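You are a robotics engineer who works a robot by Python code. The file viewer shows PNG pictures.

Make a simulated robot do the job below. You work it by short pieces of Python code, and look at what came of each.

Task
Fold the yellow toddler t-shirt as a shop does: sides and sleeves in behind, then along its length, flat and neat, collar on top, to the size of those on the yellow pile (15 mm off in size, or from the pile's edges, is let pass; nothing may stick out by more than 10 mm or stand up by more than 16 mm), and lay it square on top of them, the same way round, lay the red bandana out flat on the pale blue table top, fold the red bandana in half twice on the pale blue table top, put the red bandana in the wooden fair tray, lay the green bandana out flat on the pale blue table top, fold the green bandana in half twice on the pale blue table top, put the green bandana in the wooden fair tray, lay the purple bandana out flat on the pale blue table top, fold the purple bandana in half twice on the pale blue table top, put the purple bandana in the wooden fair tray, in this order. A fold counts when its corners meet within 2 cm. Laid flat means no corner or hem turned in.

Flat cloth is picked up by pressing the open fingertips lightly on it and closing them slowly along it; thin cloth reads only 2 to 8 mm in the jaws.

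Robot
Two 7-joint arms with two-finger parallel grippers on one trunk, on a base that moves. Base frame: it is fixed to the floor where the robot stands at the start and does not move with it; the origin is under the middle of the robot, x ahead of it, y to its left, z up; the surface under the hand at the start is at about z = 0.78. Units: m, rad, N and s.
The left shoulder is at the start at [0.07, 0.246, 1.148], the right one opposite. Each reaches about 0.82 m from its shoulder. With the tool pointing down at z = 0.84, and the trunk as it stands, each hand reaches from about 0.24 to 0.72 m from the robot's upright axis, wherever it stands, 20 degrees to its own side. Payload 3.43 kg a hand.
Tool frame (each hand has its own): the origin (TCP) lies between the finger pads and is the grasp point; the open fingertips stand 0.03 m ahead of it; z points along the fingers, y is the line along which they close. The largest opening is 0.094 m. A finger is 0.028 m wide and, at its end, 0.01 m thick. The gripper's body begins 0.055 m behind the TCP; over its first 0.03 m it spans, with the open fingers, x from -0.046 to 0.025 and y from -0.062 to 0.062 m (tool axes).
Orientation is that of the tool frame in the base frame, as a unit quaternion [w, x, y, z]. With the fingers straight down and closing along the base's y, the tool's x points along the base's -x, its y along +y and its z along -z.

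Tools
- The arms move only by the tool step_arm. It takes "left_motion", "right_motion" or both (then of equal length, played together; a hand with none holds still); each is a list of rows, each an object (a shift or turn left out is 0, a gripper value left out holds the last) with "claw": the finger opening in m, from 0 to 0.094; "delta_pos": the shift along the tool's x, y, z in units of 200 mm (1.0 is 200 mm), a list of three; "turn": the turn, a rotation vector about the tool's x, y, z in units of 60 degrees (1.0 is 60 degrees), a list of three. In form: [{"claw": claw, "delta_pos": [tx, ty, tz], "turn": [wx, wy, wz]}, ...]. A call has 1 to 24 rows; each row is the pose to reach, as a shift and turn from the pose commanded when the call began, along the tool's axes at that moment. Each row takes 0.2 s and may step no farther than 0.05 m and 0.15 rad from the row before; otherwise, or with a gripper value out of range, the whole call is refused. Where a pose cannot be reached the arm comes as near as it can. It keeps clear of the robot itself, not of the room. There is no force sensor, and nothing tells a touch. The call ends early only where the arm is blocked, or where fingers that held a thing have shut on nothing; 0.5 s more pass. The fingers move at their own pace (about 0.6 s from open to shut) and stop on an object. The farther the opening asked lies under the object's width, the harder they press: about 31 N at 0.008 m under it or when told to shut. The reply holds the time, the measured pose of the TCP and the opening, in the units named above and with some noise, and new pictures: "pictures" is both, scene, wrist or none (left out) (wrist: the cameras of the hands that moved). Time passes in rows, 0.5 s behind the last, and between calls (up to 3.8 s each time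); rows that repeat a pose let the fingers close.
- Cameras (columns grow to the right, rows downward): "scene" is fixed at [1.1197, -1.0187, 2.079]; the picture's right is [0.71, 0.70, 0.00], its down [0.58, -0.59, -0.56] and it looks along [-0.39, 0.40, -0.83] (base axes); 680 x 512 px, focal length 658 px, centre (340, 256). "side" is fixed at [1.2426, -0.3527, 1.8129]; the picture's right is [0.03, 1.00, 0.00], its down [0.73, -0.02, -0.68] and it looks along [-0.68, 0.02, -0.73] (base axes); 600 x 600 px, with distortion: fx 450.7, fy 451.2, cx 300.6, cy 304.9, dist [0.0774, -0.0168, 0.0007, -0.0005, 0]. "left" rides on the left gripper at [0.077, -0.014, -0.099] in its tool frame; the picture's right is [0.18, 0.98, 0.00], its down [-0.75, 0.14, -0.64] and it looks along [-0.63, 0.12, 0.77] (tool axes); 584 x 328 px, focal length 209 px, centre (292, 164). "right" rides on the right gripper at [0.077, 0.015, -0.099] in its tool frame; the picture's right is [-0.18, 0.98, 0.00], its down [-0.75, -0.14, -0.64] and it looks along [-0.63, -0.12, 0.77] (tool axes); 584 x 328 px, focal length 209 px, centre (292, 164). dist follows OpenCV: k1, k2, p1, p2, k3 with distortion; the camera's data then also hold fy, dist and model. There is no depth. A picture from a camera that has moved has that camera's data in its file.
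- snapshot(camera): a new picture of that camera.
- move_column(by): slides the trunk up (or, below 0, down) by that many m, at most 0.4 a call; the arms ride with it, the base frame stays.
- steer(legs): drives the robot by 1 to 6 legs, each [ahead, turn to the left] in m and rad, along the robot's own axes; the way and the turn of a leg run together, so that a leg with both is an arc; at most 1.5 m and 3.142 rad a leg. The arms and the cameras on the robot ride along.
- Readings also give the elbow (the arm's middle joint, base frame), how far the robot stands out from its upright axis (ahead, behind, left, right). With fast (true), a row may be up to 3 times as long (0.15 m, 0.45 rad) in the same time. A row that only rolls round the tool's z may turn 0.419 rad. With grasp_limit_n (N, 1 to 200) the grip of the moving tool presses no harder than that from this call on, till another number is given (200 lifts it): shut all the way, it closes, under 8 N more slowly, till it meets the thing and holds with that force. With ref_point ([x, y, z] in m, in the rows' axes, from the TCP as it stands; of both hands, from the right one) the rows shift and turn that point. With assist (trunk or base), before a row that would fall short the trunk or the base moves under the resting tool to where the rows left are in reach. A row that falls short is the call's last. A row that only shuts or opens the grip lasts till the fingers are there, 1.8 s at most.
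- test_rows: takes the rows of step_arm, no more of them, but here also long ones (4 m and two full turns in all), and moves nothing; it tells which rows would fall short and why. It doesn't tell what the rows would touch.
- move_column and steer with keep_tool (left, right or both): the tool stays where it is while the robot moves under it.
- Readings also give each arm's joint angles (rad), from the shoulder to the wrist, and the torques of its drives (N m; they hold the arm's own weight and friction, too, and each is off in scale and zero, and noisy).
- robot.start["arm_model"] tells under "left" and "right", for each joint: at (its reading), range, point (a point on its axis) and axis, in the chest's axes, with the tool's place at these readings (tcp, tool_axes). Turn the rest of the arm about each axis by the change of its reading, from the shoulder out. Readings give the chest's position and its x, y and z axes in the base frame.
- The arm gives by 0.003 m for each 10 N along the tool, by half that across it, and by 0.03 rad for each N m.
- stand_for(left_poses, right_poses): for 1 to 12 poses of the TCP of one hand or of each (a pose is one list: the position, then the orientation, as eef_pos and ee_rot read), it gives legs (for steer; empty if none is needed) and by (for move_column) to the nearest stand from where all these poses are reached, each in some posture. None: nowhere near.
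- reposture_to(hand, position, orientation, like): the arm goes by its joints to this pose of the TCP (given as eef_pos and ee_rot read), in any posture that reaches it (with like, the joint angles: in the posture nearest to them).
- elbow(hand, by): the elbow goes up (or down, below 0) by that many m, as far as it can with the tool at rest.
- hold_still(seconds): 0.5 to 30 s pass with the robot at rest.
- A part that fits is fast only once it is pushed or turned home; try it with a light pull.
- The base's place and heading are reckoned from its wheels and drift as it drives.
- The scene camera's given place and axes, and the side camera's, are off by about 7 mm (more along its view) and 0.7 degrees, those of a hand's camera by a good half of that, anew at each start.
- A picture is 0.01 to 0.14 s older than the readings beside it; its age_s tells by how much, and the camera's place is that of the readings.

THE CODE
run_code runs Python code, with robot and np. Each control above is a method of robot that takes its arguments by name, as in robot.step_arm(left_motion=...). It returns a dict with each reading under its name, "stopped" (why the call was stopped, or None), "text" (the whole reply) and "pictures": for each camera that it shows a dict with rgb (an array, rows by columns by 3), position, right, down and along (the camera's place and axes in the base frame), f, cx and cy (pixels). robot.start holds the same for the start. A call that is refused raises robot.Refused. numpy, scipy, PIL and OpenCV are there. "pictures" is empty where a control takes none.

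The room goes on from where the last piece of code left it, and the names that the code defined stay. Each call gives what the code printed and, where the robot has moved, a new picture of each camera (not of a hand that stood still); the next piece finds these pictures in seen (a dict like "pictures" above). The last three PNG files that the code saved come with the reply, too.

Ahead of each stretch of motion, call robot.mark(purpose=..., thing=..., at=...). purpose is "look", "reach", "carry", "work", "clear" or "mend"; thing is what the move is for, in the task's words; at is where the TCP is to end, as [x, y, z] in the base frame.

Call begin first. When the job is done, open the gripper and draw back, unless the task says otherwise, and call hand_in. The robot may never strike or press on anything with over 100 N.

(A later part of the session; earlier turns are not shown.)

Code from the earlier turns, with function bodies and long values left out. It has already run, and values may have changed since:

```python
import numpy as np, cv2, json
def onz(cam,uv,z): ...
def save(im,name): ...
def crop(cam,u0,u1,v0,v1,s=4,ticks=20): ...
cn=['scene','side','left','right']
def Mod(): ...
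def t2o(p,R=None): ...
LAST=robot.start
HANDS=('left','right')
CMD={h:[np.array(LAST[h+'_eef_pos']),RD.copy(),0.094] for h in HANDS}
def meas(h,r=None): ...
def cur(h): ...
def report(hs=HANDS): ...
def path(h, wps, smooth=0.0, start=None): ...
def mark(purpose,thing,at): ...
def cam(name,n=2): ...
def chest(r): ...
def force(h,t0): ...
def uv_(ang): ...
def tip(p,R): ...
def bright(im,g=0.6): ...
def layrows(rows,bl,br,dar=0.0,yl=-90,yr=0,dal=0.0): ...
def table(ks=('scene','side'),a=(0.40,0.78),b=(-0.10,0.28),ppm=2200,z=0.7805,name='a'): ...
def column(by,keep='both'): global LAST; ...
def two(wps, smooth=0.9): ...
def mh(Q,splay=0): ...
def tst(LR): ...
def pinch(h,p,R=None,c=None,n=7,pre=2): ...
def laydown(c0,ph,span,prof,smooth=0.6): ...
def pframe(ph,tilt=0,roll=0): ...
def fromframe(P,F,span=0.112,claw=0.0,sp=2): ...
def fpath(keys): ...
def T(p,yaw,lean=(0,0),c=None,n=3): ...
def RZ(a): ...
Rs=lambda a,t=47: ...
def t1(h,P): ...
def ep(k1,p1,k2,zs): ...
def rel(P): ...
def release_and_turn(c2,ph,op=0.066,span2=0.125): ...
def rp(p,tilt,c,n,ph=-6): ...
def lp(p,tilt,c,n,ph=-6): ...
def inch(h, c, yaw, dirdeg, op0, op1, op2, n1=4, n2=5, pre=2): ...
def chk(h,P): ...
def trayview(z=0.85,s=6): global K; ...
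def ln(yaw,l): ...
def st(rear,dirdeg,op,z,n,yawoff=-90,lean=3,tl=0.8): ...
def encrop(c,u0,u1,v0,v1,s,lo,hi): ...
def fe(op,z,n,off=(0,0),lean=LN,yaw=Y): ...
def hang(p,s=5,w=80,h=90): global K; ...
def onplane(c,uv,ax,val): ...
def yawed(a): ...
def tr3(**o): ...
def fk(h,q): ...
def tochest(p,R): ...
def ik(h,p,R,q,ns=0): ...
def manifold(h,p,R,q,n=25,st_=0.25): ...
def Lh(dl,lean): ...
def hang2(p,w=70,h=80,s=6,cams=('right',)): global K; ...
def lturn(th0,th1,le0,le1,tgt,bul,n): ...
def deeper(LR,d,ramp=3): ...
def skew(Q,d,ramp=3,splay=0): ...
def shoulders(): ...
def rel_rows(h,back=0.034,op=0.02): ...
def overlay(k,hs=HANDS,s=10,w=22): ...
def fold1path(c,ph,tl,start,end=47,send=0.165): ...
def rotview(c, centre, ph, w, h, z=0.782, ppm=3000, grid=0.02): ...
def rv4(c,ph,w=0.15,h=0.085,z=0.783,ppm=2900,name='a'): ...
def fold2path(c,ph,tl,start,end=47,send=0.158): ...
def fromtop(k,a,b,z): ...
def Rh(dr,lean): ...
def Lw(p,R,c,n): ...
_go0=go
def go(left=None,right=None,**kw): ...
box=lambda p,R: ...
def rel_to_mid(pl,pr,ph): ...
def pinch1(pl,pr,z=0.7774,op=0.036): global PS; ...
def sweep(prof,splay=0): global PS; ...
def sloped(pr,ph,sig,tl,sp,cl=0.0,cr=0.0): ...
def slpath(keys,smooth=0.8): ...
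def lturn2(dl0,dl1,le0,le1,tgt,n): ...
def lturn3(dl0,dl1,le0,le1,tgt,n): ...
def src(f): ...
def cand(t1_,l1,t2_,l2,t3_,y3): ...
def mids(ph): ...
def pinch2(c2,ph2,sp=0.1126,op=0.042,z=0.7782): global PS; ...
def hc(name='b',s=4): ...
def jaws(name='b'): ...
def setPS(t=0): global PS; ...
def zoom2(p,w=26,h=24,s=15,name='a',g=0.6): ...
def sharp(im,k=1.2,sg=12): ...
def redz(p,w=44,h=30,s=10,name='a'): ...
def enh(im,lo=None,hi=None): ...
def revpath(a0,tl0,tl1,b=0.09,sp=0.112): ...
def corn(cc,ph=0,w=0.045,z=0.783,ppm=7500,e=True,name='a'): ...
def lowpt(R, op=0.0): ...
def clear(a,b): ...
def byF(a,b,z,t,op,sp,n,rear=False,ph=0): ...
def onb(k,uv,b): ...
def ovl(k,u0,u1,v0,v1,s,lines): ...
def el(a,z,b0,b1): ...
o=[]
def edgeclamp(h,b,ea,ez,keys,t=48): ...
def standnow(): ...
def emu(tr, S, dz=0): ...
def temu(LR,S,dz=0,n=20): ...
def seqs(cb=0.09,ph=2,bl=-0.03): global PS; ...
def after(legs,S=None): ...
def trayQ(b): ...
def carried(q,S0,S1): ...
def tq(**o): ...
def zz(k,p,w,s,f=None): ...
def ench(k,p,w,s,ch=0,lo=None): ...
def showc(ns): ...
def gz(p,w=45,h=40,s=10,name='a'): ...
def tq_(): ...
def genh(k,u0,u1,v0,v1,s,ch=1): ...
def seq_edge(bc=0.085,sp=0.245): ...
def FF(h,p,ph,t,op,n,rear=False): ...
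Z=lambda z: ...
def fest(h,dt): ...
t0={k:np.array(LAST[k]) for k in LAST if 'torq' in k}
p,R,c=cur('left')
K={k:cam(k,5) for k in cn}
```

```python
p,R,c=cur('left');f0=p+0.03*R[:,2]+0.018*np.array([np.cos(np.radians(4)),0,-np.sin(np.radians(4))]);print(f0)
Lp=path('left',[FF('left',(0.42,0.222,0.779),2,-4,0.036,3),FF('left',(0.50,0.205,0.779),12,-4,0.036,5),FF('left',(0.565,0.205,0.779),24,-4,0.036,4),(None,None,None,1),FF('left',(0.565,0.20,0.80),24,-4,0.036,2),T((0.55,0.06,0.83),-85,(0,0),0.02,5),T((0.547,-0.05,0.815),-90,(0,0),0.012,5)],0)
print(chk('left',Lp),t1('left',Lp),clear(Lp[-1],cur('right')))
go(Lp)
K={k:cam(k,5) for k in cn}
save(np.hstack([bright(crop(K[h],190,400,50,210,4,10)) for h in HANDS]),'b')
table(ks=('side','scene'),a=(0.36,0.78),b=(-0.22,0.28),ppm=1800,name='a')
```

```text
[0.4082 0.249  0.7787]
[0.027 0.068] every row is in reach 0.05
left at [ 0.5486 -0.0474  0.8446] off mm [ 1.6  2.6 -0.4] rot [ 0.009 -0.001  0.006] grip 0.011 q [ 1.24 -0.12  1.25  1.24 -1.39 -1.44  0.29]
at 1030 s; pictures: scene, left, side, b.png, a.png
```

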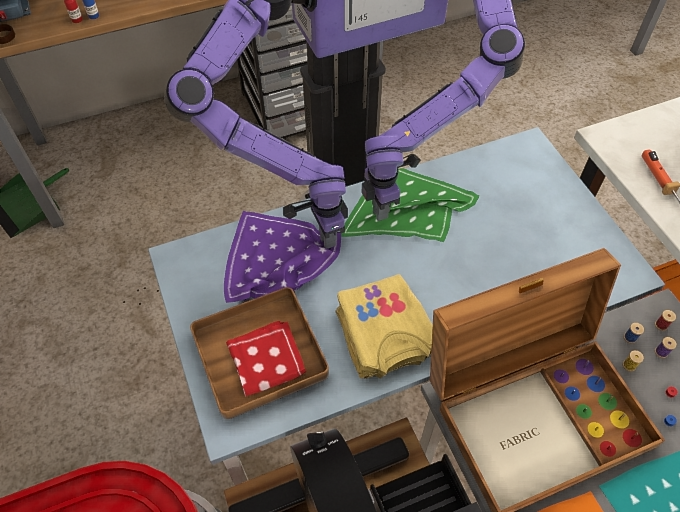

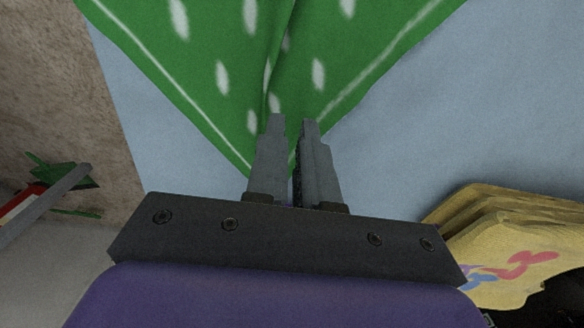

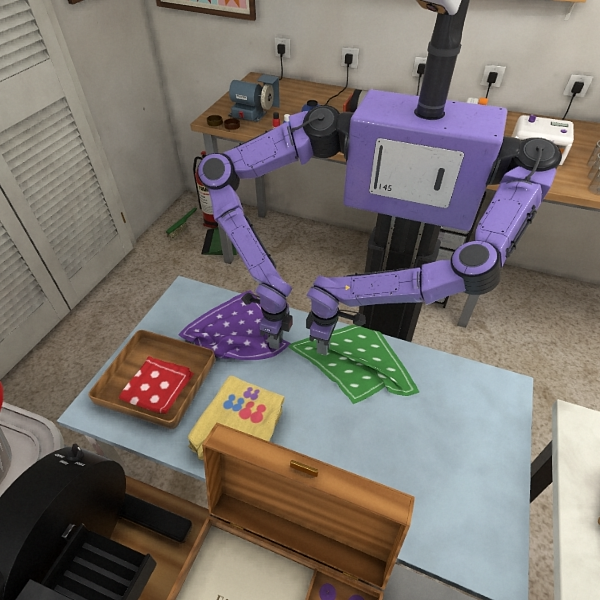

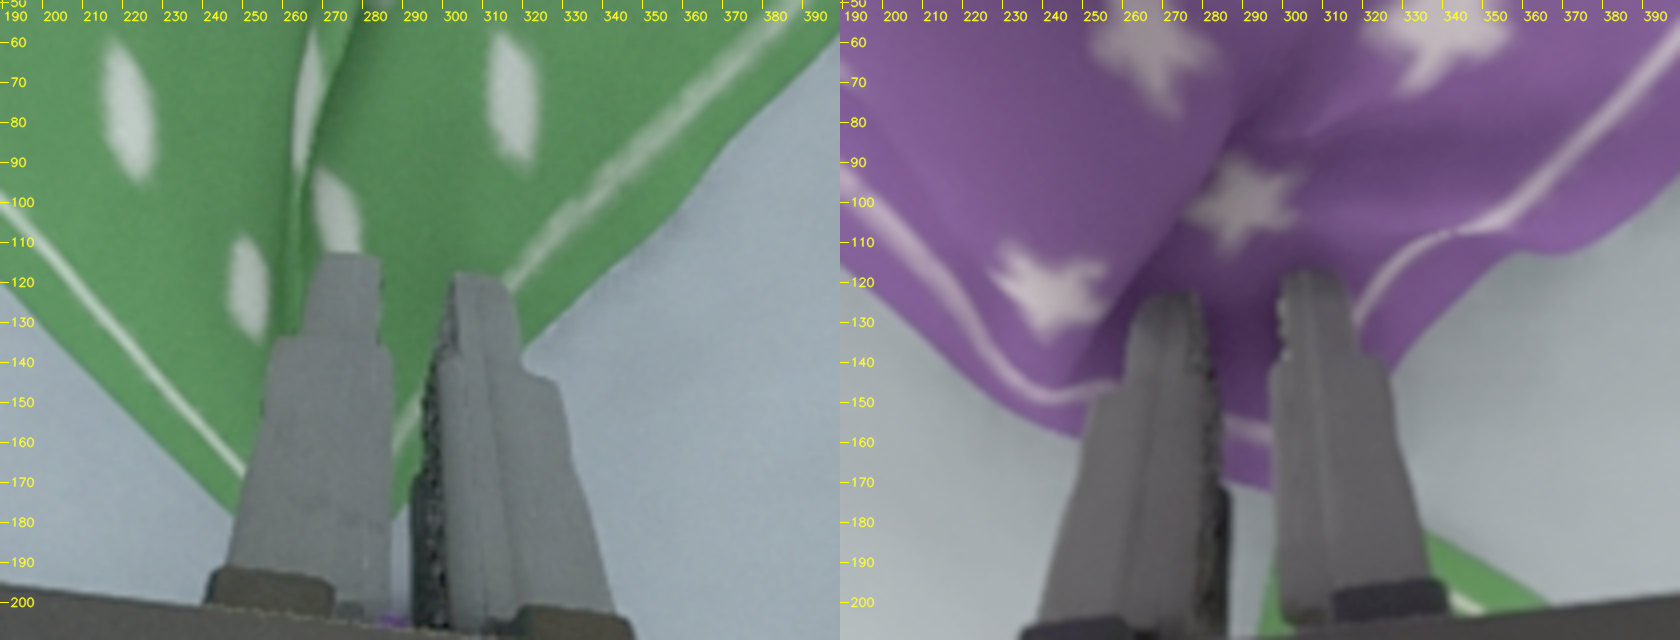

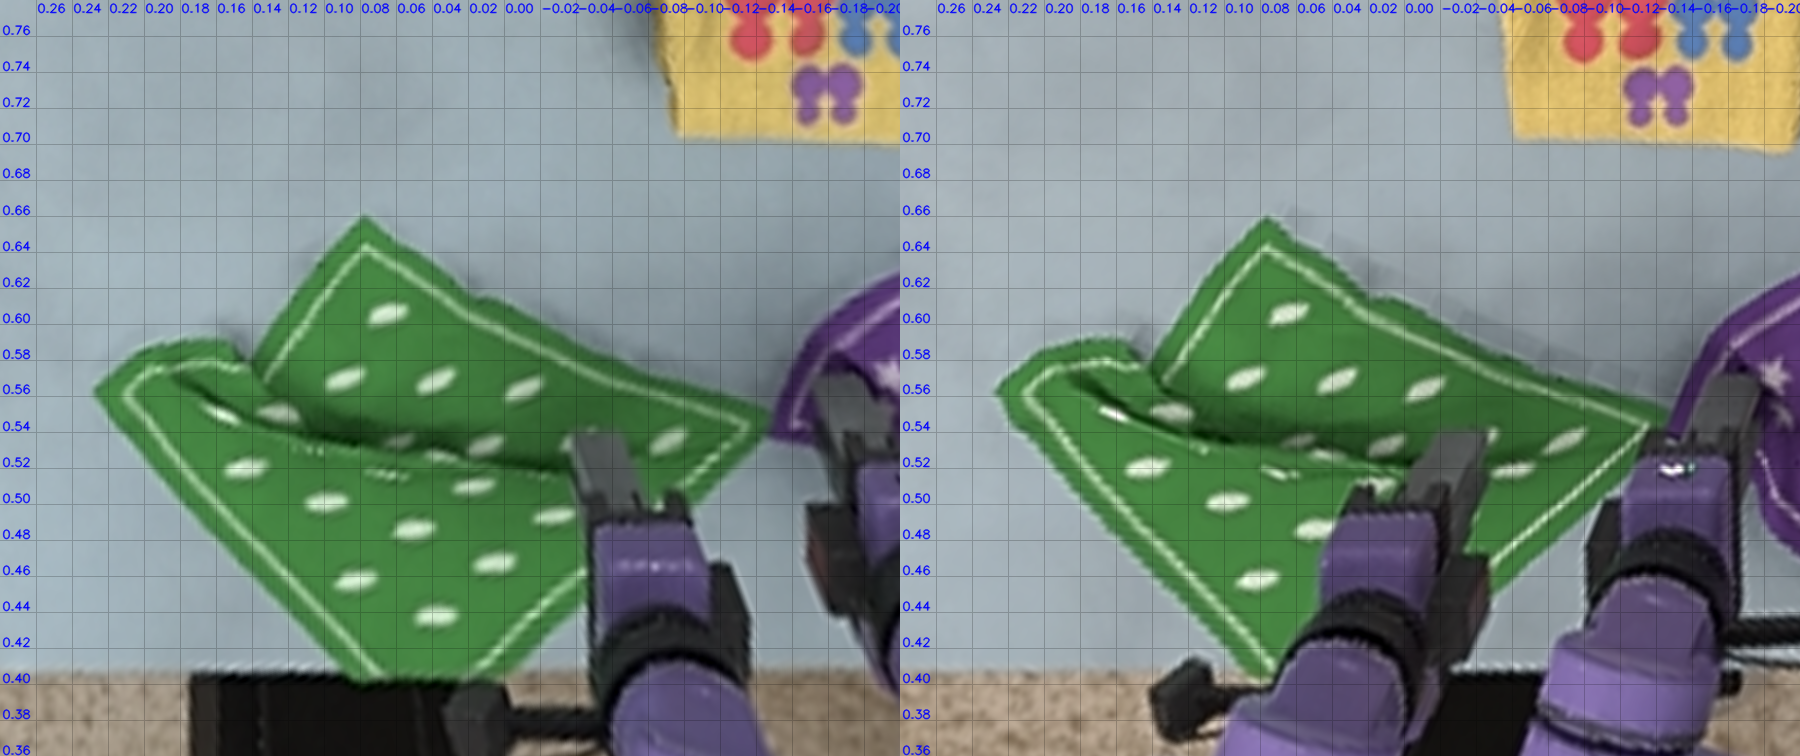

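```python
p,R,c=cur('right')
Lp=path('left',[T((0.549,-0.078,0.797),-96,(0,0),0.0,3),T((0.549,-0.080,0.781),-96,(0,0),0.0,2),T((0.549,-0.080,0.773),-96,(0,0),0.0,2),(None,None,None,1),T((0.552,-0.060,0.773),-96,(0,0),0.0,5)],0)
Rp=path('right',[(None,None,None,5),(p+[0,0.002,-0.006],R,c,2)],0)
print(min(clear(a,Rp[-1]) for a in Lp))
t0={k:np.array(LAST[k]) for k in LAST if 'torq' in k}
mark('mend','green bandana',Lp[-1][0]);go(Lp,Rp)
for h in HANDS: print(h,fest(h,np.array(LAST[h+'_joint torques'])-t0[h+'_joint torques']))
K={k:cam(k,5) for k in cn}
save(np.hstack([bright(crop(K[h],190,400,50,210,4,10)) for h in HANDS]),'b')
gz([0.545,-0.13,0.785],w=30,h=22,s=15,name='a')
```

```text
0.013
left at [ 0.5517 -0.0634  0.811 ] off mm [-0.3 -3.4  8. ] rot [-0.004 -0.005 -0.005] grip 0.0 q [ 1.14 -0.2   1.25  1.05 -1.45 -1.38  0.08]
right at [ 0.5512 -0.1865  0.8098] off mm [-0.3  2.5  6.8] rot [-0.004 -0.002  0.012] grip 0.0139 q [ 1.05  1.03  1.4   1.85 -1.69 -1.27 -0.25]
left (array([  0.5,   6.2, -16.6]), array([-0.2 , -0.44,  0.15, -0.55, -0.03, -0.83,  0.04]))
right (array([ -0.7,   4. , -15.3]), array([ 0.06, -0.07, -0.1 ,  0.06, -0.19, -0.15,  0.02]))
at 1033 s; pictures: scene, left, side, b.png, a.png
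```

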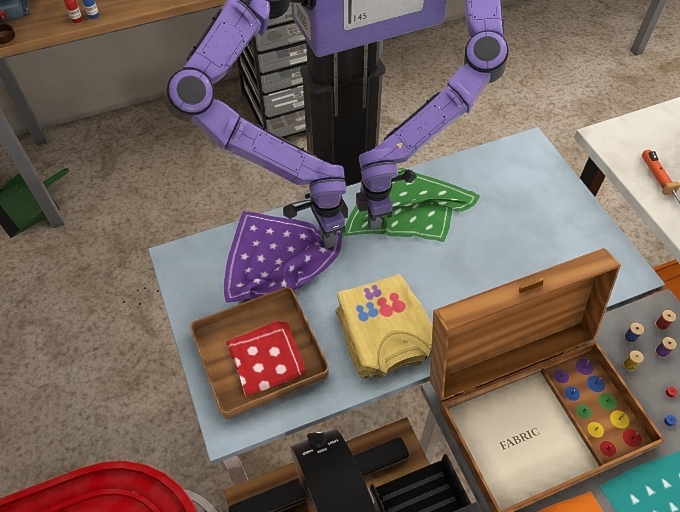

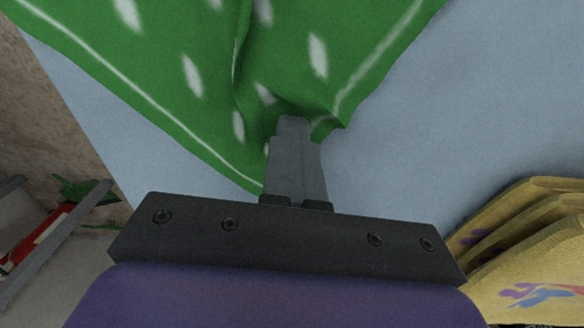

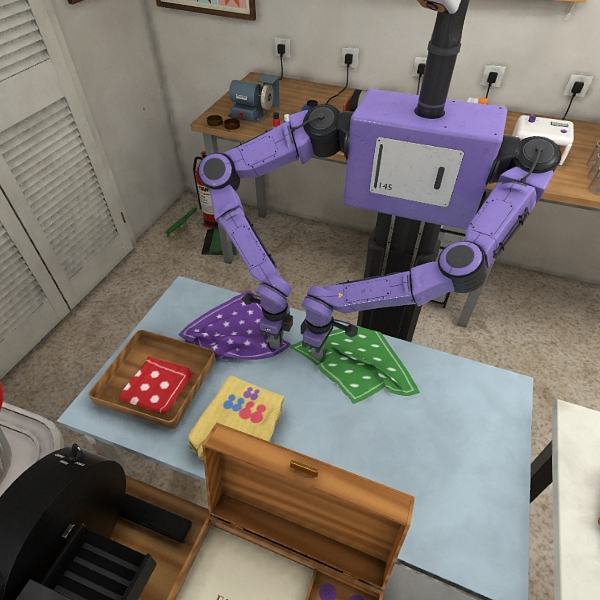

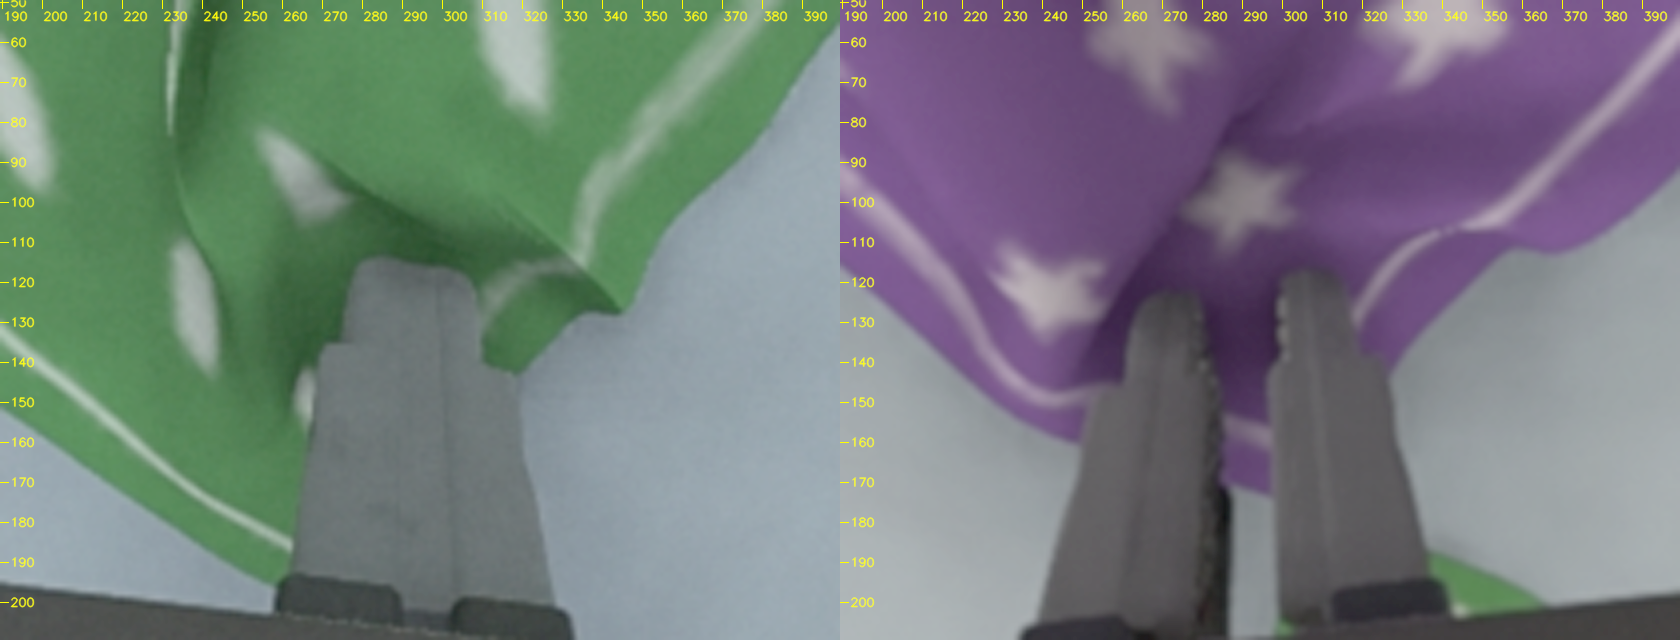

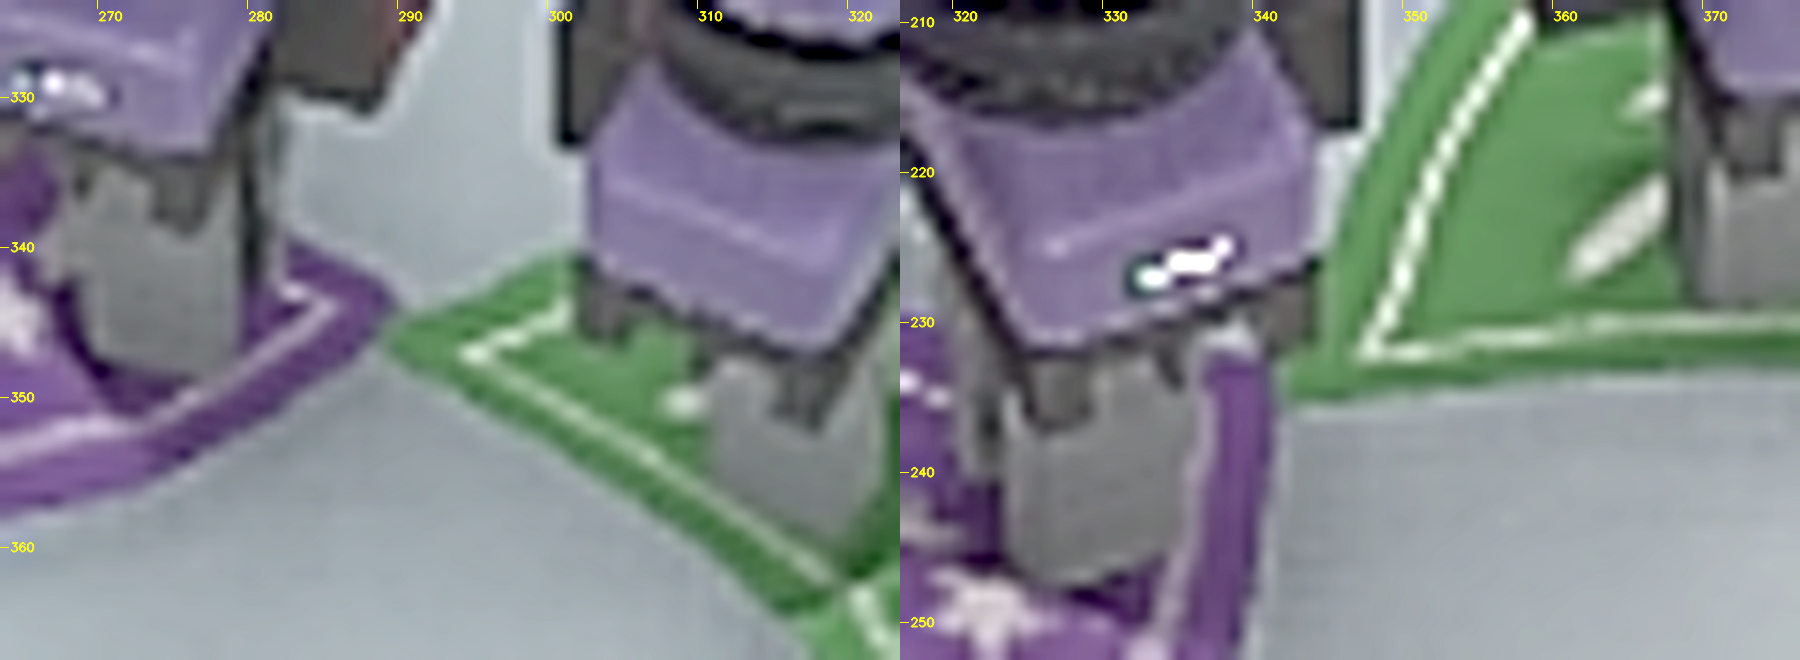

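```python
Kp=dict(K);t0={k:np.array(LAST[k]) for k in LAST if 'torq' in k}
p,R,c=cur('left');go(path('left',[(p+[0.002,0.014,0],R,c,3)],0))
for h in HANDS: print(h,fest(h,np.array(LAST[h+'_joint torques'])-t0[h+'_joint torques']))
report(['right'])
K={k:cam(k,5) for k in cn}
save(np.hstack([bright(crop(K[h],190,400,50,210,4,10)) for h in HANDS]),'b')
gz([0.545,-0.13,0.785],w=30,h=22,s=15,name='a')
```

```text
left at [ 0.5532 -0.0506  0.811 ] off mm [-0.8 -4.6  8. ] rot [-0.01  -0.003 -0.002] grip 0.0 q [ 1.16 -0.15  1.24  1.11 -1.45 -1.37  0.09]
resynced left t: 1034.4
left_eef_pos: [0.4881, -0.2641, 0.811]
left_ee_rot: [0.004, 0.862, 0.507, -0.003]
left_grip_width: 0.0
left_joint angles: [1.159, -0.154, 1.237, 1.11, -1.452, -1.37, 0.086]
left_joint torque
left (array([1.3, 3.7, 0.2]), array([-0.12,  0.08,  0.19, -0.04,  0.02, -0.05, -0.06]))
right (array([-1.7, -5.3,  3.7]), array([ 0.18,  0.01, -0.24,  0.07, -0.13,  0.13,  0.01]))
right at [ 0.5511 -0.1847  0.8098] off mm [-0.4  4.3  6.8] rot [ 0.002 -0.001  0.012] grip 0.0139 q [ 1.05  1.02  1.4   1.85 -1.69 -1.27 -0.25]
at 1034 s; pictures: scene, left, side, b.png, a.png
```

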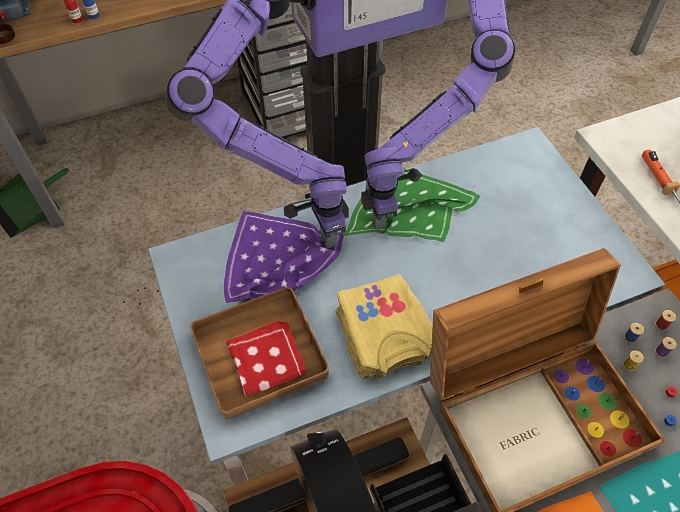

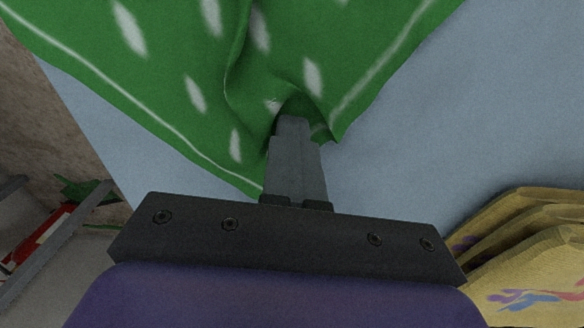

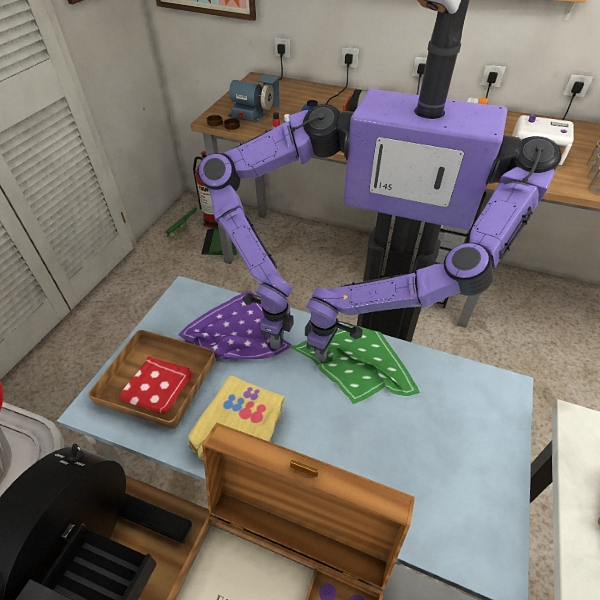

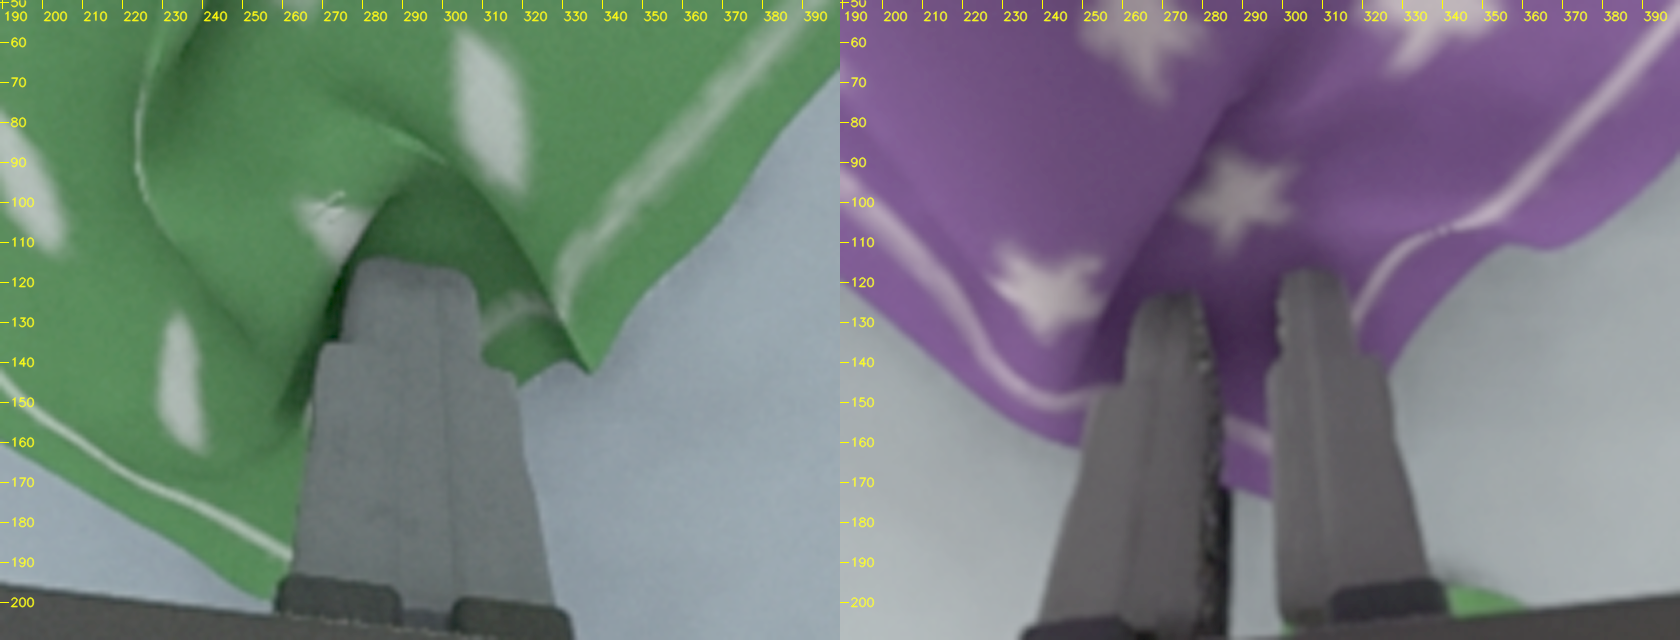

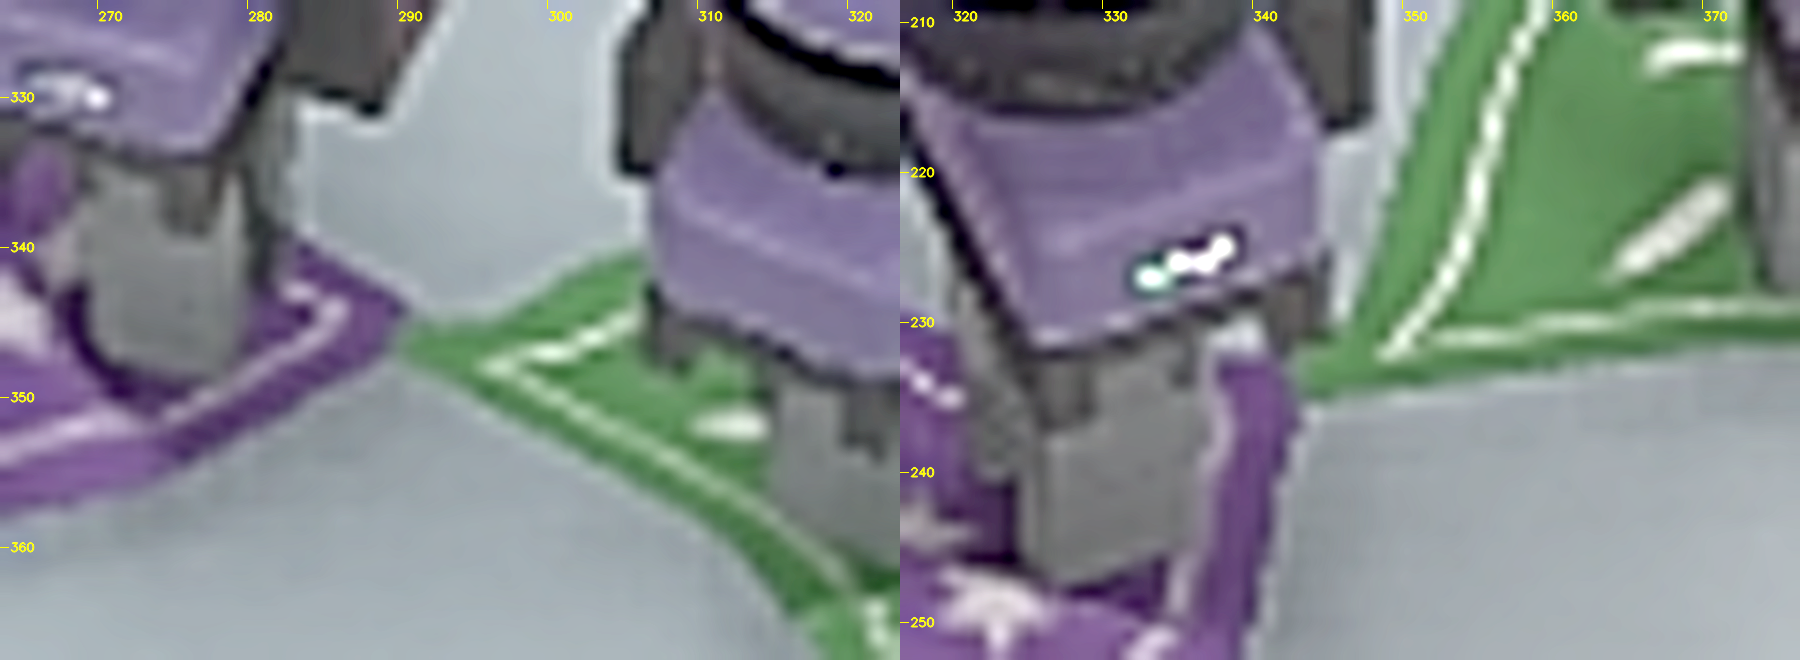

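```python
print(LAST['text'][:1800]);print(src(_go0))
table(ks=('side','scene'),a=(0.33,0.70),b=(-0.46,0.28),ppm=1250,name='a')
```

```text
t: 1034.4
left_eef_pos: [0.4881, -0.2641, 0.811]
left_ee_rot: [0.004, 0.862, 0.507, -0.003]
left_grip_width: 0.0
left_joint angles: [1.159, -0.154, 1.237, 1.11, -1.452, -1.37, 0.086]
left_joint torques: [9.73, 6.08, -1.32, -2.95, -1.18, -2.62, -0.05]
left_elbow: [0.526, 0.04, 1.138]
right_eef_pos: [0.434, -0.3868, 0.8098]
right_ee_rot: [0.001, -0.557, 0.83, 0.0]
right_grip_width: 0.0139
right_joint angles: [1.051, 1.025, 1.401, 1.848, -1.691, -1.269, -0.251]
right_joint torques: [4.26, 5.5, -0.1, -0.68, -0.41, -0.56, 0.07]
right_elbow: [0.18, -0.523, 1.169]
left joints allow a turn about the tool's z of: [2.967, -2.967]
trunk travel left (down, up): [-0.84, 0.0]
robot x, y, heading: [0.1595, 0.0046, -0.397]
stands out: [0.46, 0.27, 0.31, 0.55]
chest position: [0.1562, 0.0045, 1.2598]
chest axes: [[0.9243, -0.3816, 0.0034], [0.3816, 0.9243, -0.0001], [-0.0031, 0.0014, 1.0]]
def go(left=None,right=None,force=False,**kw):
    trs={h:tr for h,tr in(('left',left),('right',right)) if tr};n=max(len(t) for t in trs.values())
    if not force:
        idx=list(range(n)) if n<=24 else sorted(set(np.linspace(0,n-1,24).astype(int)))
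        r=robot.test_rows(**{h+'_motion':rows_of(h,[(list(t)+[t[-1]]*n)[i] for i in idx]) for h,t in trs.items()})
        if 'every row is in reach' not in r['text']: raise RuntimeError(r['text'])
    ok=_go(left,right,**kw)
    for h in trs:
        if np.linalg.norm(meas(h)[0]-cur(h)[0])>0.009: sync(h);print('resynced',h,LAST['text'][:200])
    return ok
at 1034 s; pictures: a.png
```

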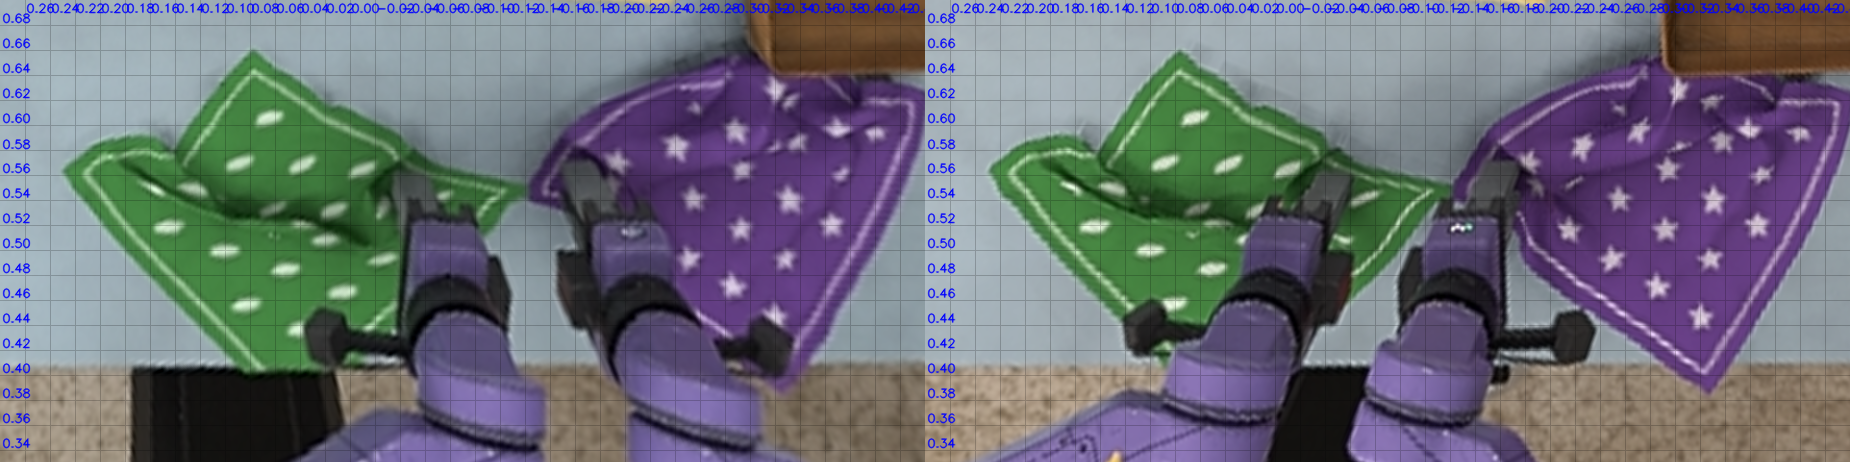

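```python
pp,RR=t2o(p+np.array([0.002,0.014,0]),R);CMD['left']=[pp,RR,0.0];report()
Lp=path('left',[T((0.552,-0.052,0.785),-96,(0,0),0.0,2),T((0.55,-0.05,0.825),-95,(0,0),0.0,2),FF('left',(0.47,0.01,0.835),0,-4,0.03,4),FF('left',(0.409,0.047,0.805),0,-4,0.044,4)],0.5)
Rp=path('right',[T((0.551,-0.188,0.785),90,(0,0),0.014,2),T((0.55,-0.19,0.825),90,(0,0),0.014,2),FF('right',(0.49,-0.28,0.835),0,-4,0.03,4),FF('right',(0.418,-0.35,0.805),0,-4,0.044,4)],0.5)
mark('mend','green bandana',Lp[-1][0]);go(Lp,Rp)
K={k:cam(k,5) for k in cn}
save(np.hstack([bright(crop(K[h],190,400,50,210,4,10)) for h in HANDS]),'b')
table(ks=('side','scene'),a=(0.33,0.70),b=(-0.46,0.28),ppm=1250,name='a')
```

```text
left at [ 0.5532 -0.0506  0.811 ] off mm [-0.8 -4.6  8. ] rot [-0.01  -0.003 -0.002] grip 0.0 q [ 1.16 -0.15  1.24  1.11 -1.45 -1.37  0.09]
right at [ 0.5511 -0.1847  0.8098] off mm [-0.4  4.3  6.8] rot [ 0.002 -0.001  0.012] grip 0.0139 q [ 1.05  1.02  1.4   1.85 -1.69 -1.27 -0.25]
left at [0.3904 0.0487 0.8364] off mm [ 1.2  1.7 -0.1] rot [ 0.005 -0.004 -0.   ] grip 0.0441 q [ 1.26  0.19  1.08  1.95 -1.62 -1.41  0.73]
right at [ 0.3989 -0.3493  0.8344] off mm [ 0.8  0.7 -2.1] rot [-0.005 -0.002  0.012] grip 0.0441 q [ 1.04  1.72  1.24  2.16 -1.75 -1.05 -0.69]
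at 1038 s; pictures: scene, right, left, side, b.png, a.png
```

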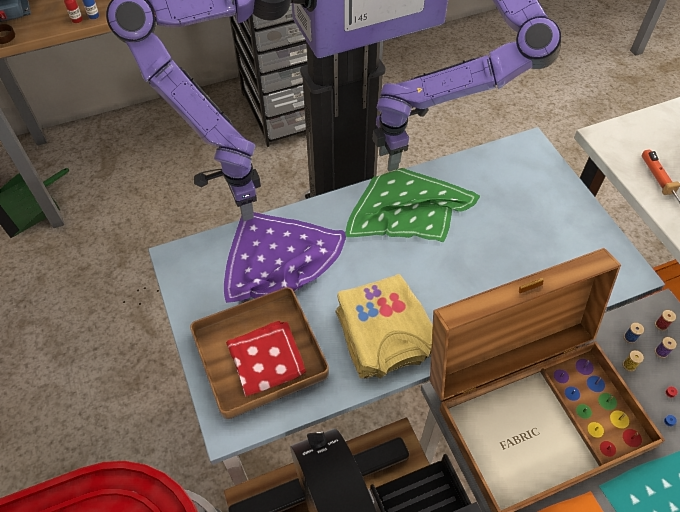

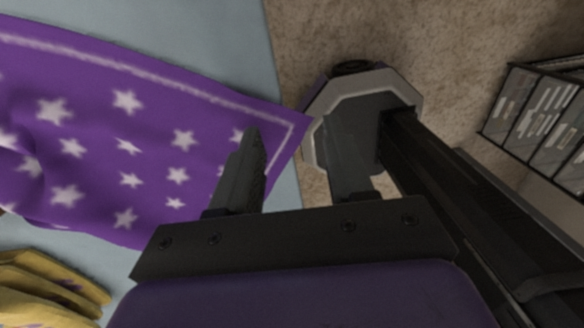

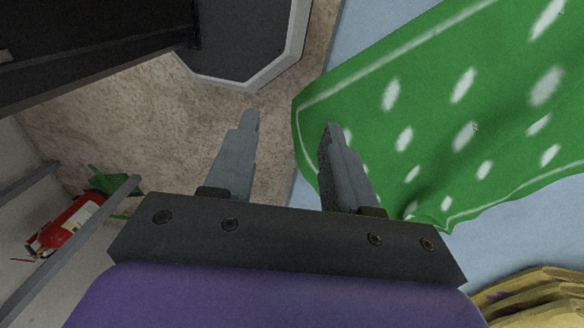

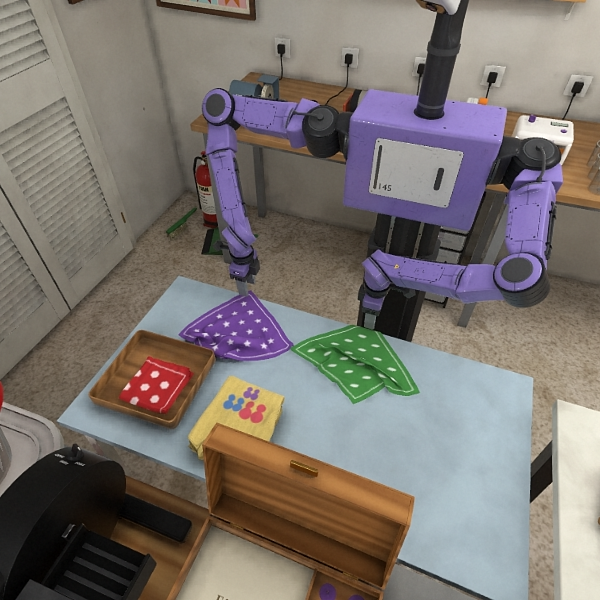

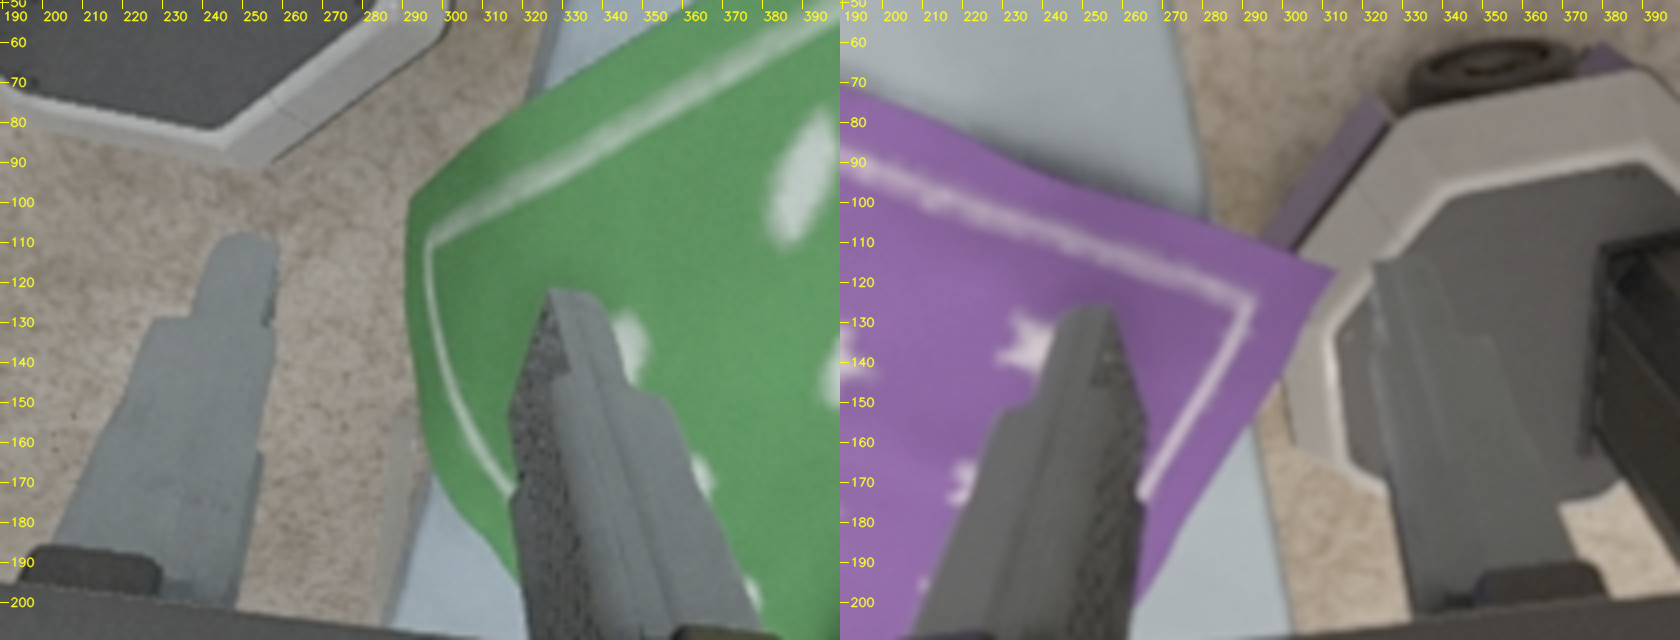

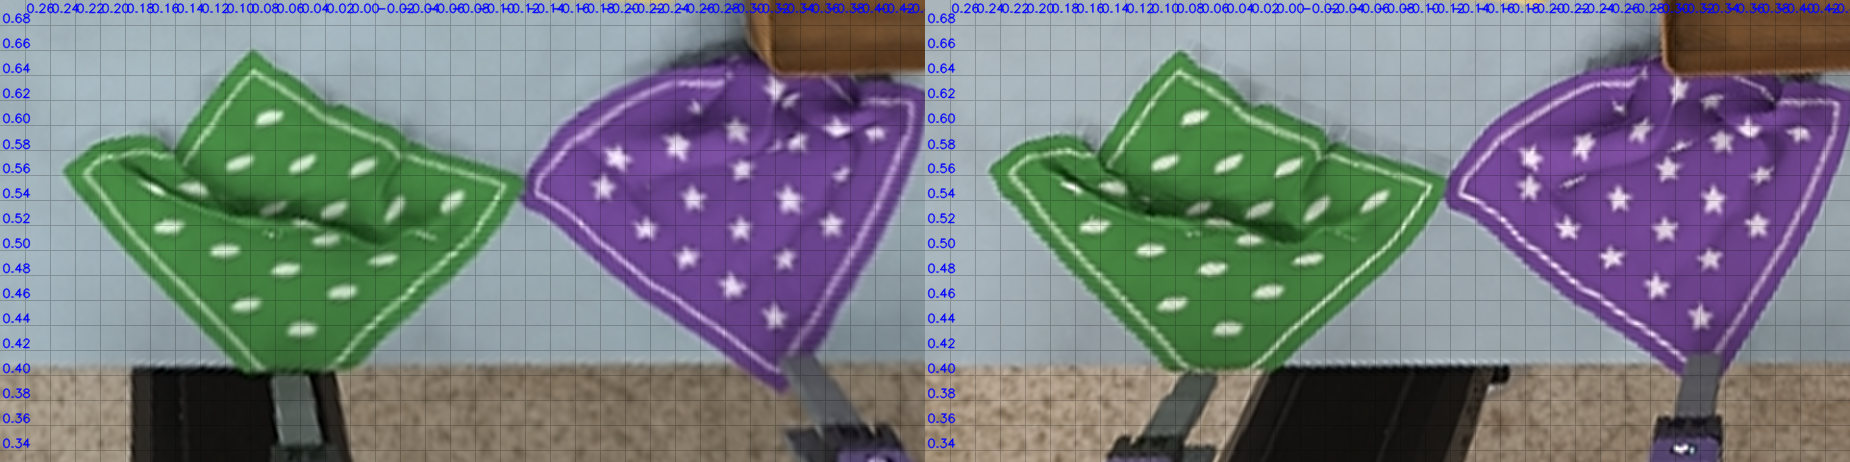

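```python
print(onb('left',(292,100),0.048),np.round(onz(K['right'],np.array([314,117.]),0.78),4))
Lp=path('left',[FF('left',(0.408,0.047,0.7795),0,-4,0.044,3),FF('left',(0.425,0.047,0.7795),0,-4,0.044,3),(None,None,None,1),FF('left',(0.422,0.047,0.797),0,0,0.048,2),FF('left',(0.409,0.047,0.799),0,48,0.056,8)],0)
Rp=path('right',[FF('right',(0.417,-0.349,0.7795),0,-4,0.044,3),FF('right',(0.406,-0.349,0.7795),0,-4,0.044,3),(None,None,None,1),FF('right',(0.407,-0.349,0.797),0,0,0.048,2),FF('right',(0.408,-0.349,0.799),0,48,0.056,8)],0)
go(Lp,Rp)
K={k:cam(k,5) for k in cn}
o=[]
for k,b0,b1,u0 in(('left',0.0,0.13,215),('right',-0.43,-0.30,215)):
    p,R=meas(k);op=0.056
    fin=[[p+R@np.array([x,s*op/2,z]) for x,z in((0.014,0.0),(0.014,0.03),(-0.014,0.03))] for s in(-1,1)]
    o.append(ovl(k,u0,u0+150,40,190,6,[(el(0.405,0.78,b0,b1),(255,255,0))]+[(f,(255,0,255)) for f in fin]))
save(np.hstack(o),'b')
table(ks=('side','scene'),a=(0.33,0.70),b=(-0.46,0.28),ppm=1250,name='a')
```

```text
[0.3877 0.048  0.7411] [ 0.3764 -0.3476  0.78  ]
Traceback (most recent call last):
  File "code408", line 4, in <module>
    go(Lp,Rp)
    ~~^^^^^^^
  File "code257", line 7, in go
    return _go0(left,right,**kw)
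  File "code64", line 12, in go
    if 'every row is in reach' not in r['text']: raise RuntimeError(r['text'])
                                                 ^^^^^^^^^^^^^^^^^^^^^^^^^^^^^
RuntimeError: right hand would fall short: row 17 (row 17: joint 2, 5 at its end (1 is at the shoulder); short by 0.003 m and 0.052 rad; another posture of the arm reaches the last pose; with assist the robot looks for a place from which the rows are in reach)
at 1038 s; pictures: scene, side
```

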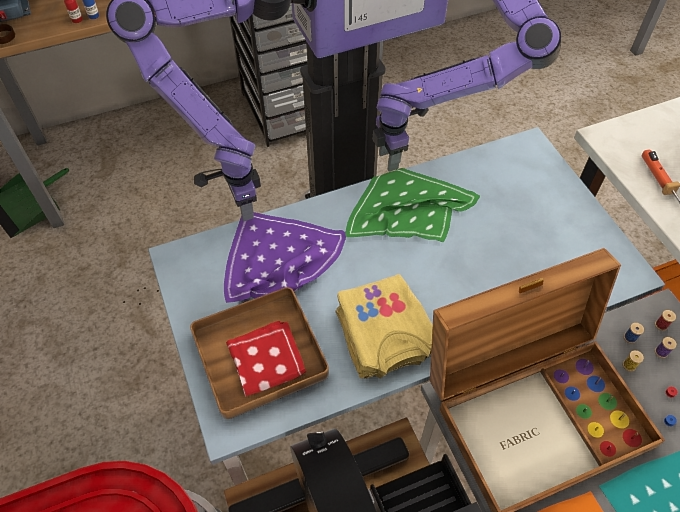

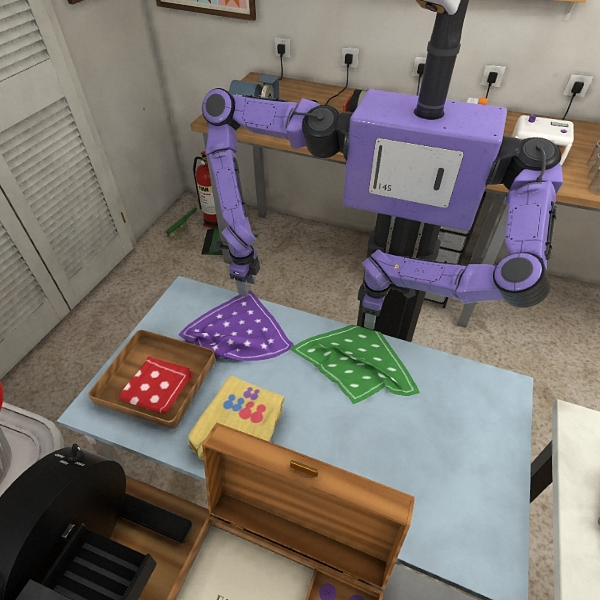

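```python
for ph,t in[(0,42),(-12,44),(-12,48),(-20,46),(0,38)]:
    u,v=uv_(ph)
    Rp=path('right',[FF('right',(0.408,-0.349,0.799),ph,t,0.056,8),FF('right',(0.395,-0.349,0.755),ph,t,0.056,2),FF('right',(0.40,-0.349,0.782),ph,t,0.0,2),FF('right',(0.47,-0.33,0.83),ph,30,0.0,2)],0)
    print(ph,t,t1('right',Rp)[:200])
```

```text
0 42 every row is in reach
-12 44 right hand would fall short: row 7, 8, 9, 10, 11, 12 (row 7: joint 2, 5 at its end (1 is at the shoulder); short by 0.005 m and 0.07 rad; another posture of the arm reaches the last pose; with assist 
-12 48 right hand would fall short: row 7, 8, 9, 10, 11, 12, 13 (row 7: joint 2, 5 at its end (1 is at the shoulder); short by 0.007 m and 0.122 rad; another posture of the arm reaches the last pose; with as
-20 46 right hand would fall short: row 7, 8, 9, 10, 11, 12, 13 (row 7: joint 2, 5 at its end (1 is at the shoulder); short by 0.009 m and 0.157 rad; another posture of the arm reaches the last pose; with as
0 38 every row is in reach
at 1038 s; pictures: scene, side
```

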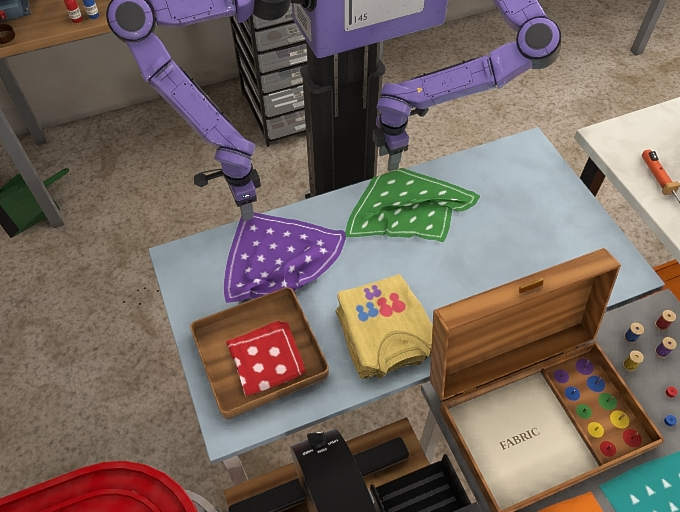

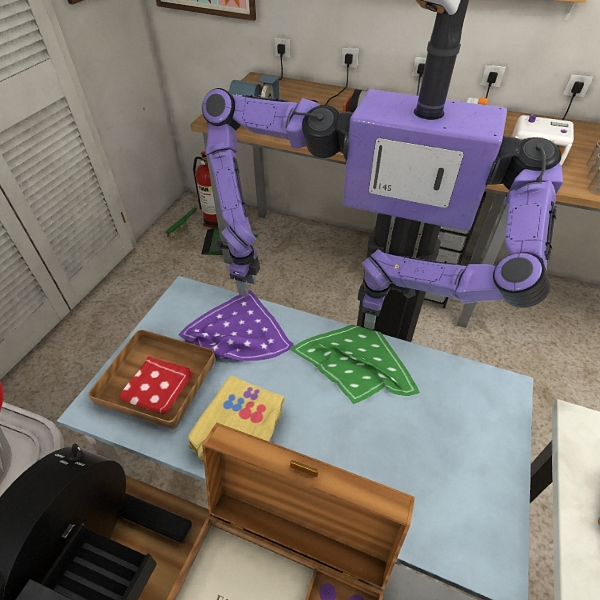

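```python
Lp=path('left',[FF('left',(0.408,0.047,0.7795),0,-4,0.044,3),FF('left',(0.425,0.047,0.7795),0,-4,0.044,3),(None,None,None,1),FF('left',(0.422,0.047,0.797),0,0,0.048,2),FF('left',(0.409,0.047,0.799),0,48,0.056,8)],0)
Rp=path('right',[FF('right',(0.408,-0.348,0.799),0,42,0.058,10)],0)
go(Lp,Rp)
K={k:cam(k,5) for k in cn}
def edgeview(bl,br,name='b'):
    o=[]
    for k,b0,b1,u0 in(('left',bl-0.05,bl+0.08,215),('right',br-0.08,br+0.05,215)):
        p,R=meas(k);op=LAST[k+'_grip_width']
        fin=[[p+R@np.array([x,s*op/2,z]) for x,z in((0.014,0.0),(0.014,0.03),(-0.014,0.03))] for s in(-1,1)]
        o.append(ovl(k,u0,u0+150,40,190,6,[(el(0.405,0.78,b0,b1),(255,255,0))]+[(f,(255,0,255)) for f in fin]))
    save(np.hstack(o),name)
edgeview(0.047,-0.348)
table(ks=('side','scene'),a=(0.33,0.70),b=(-0.46,0.28),ppm=1250,name='a')
```

```text
left at [0.3694 0.0485 0.7982] off mm [ 1.5  1.5 -0.1] rot [ 0.008 -0.     0.002] grip 0.0548 q [ 1.01 -0.17  0.7   1.84 -2.08 -2.27  1.76]
right at [ 0.3678 -0.3475  0.8   ] off mm [ 1.4  0.5 -1.9] rot [-0.008 -0.003  0.009] grip 0.058 q [ 1.82  2.55  0.33  2.11 -2.88 -0.17 -1.09]
at 1043 s; pictures: scene, right, left, side, b.png, a.png
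```

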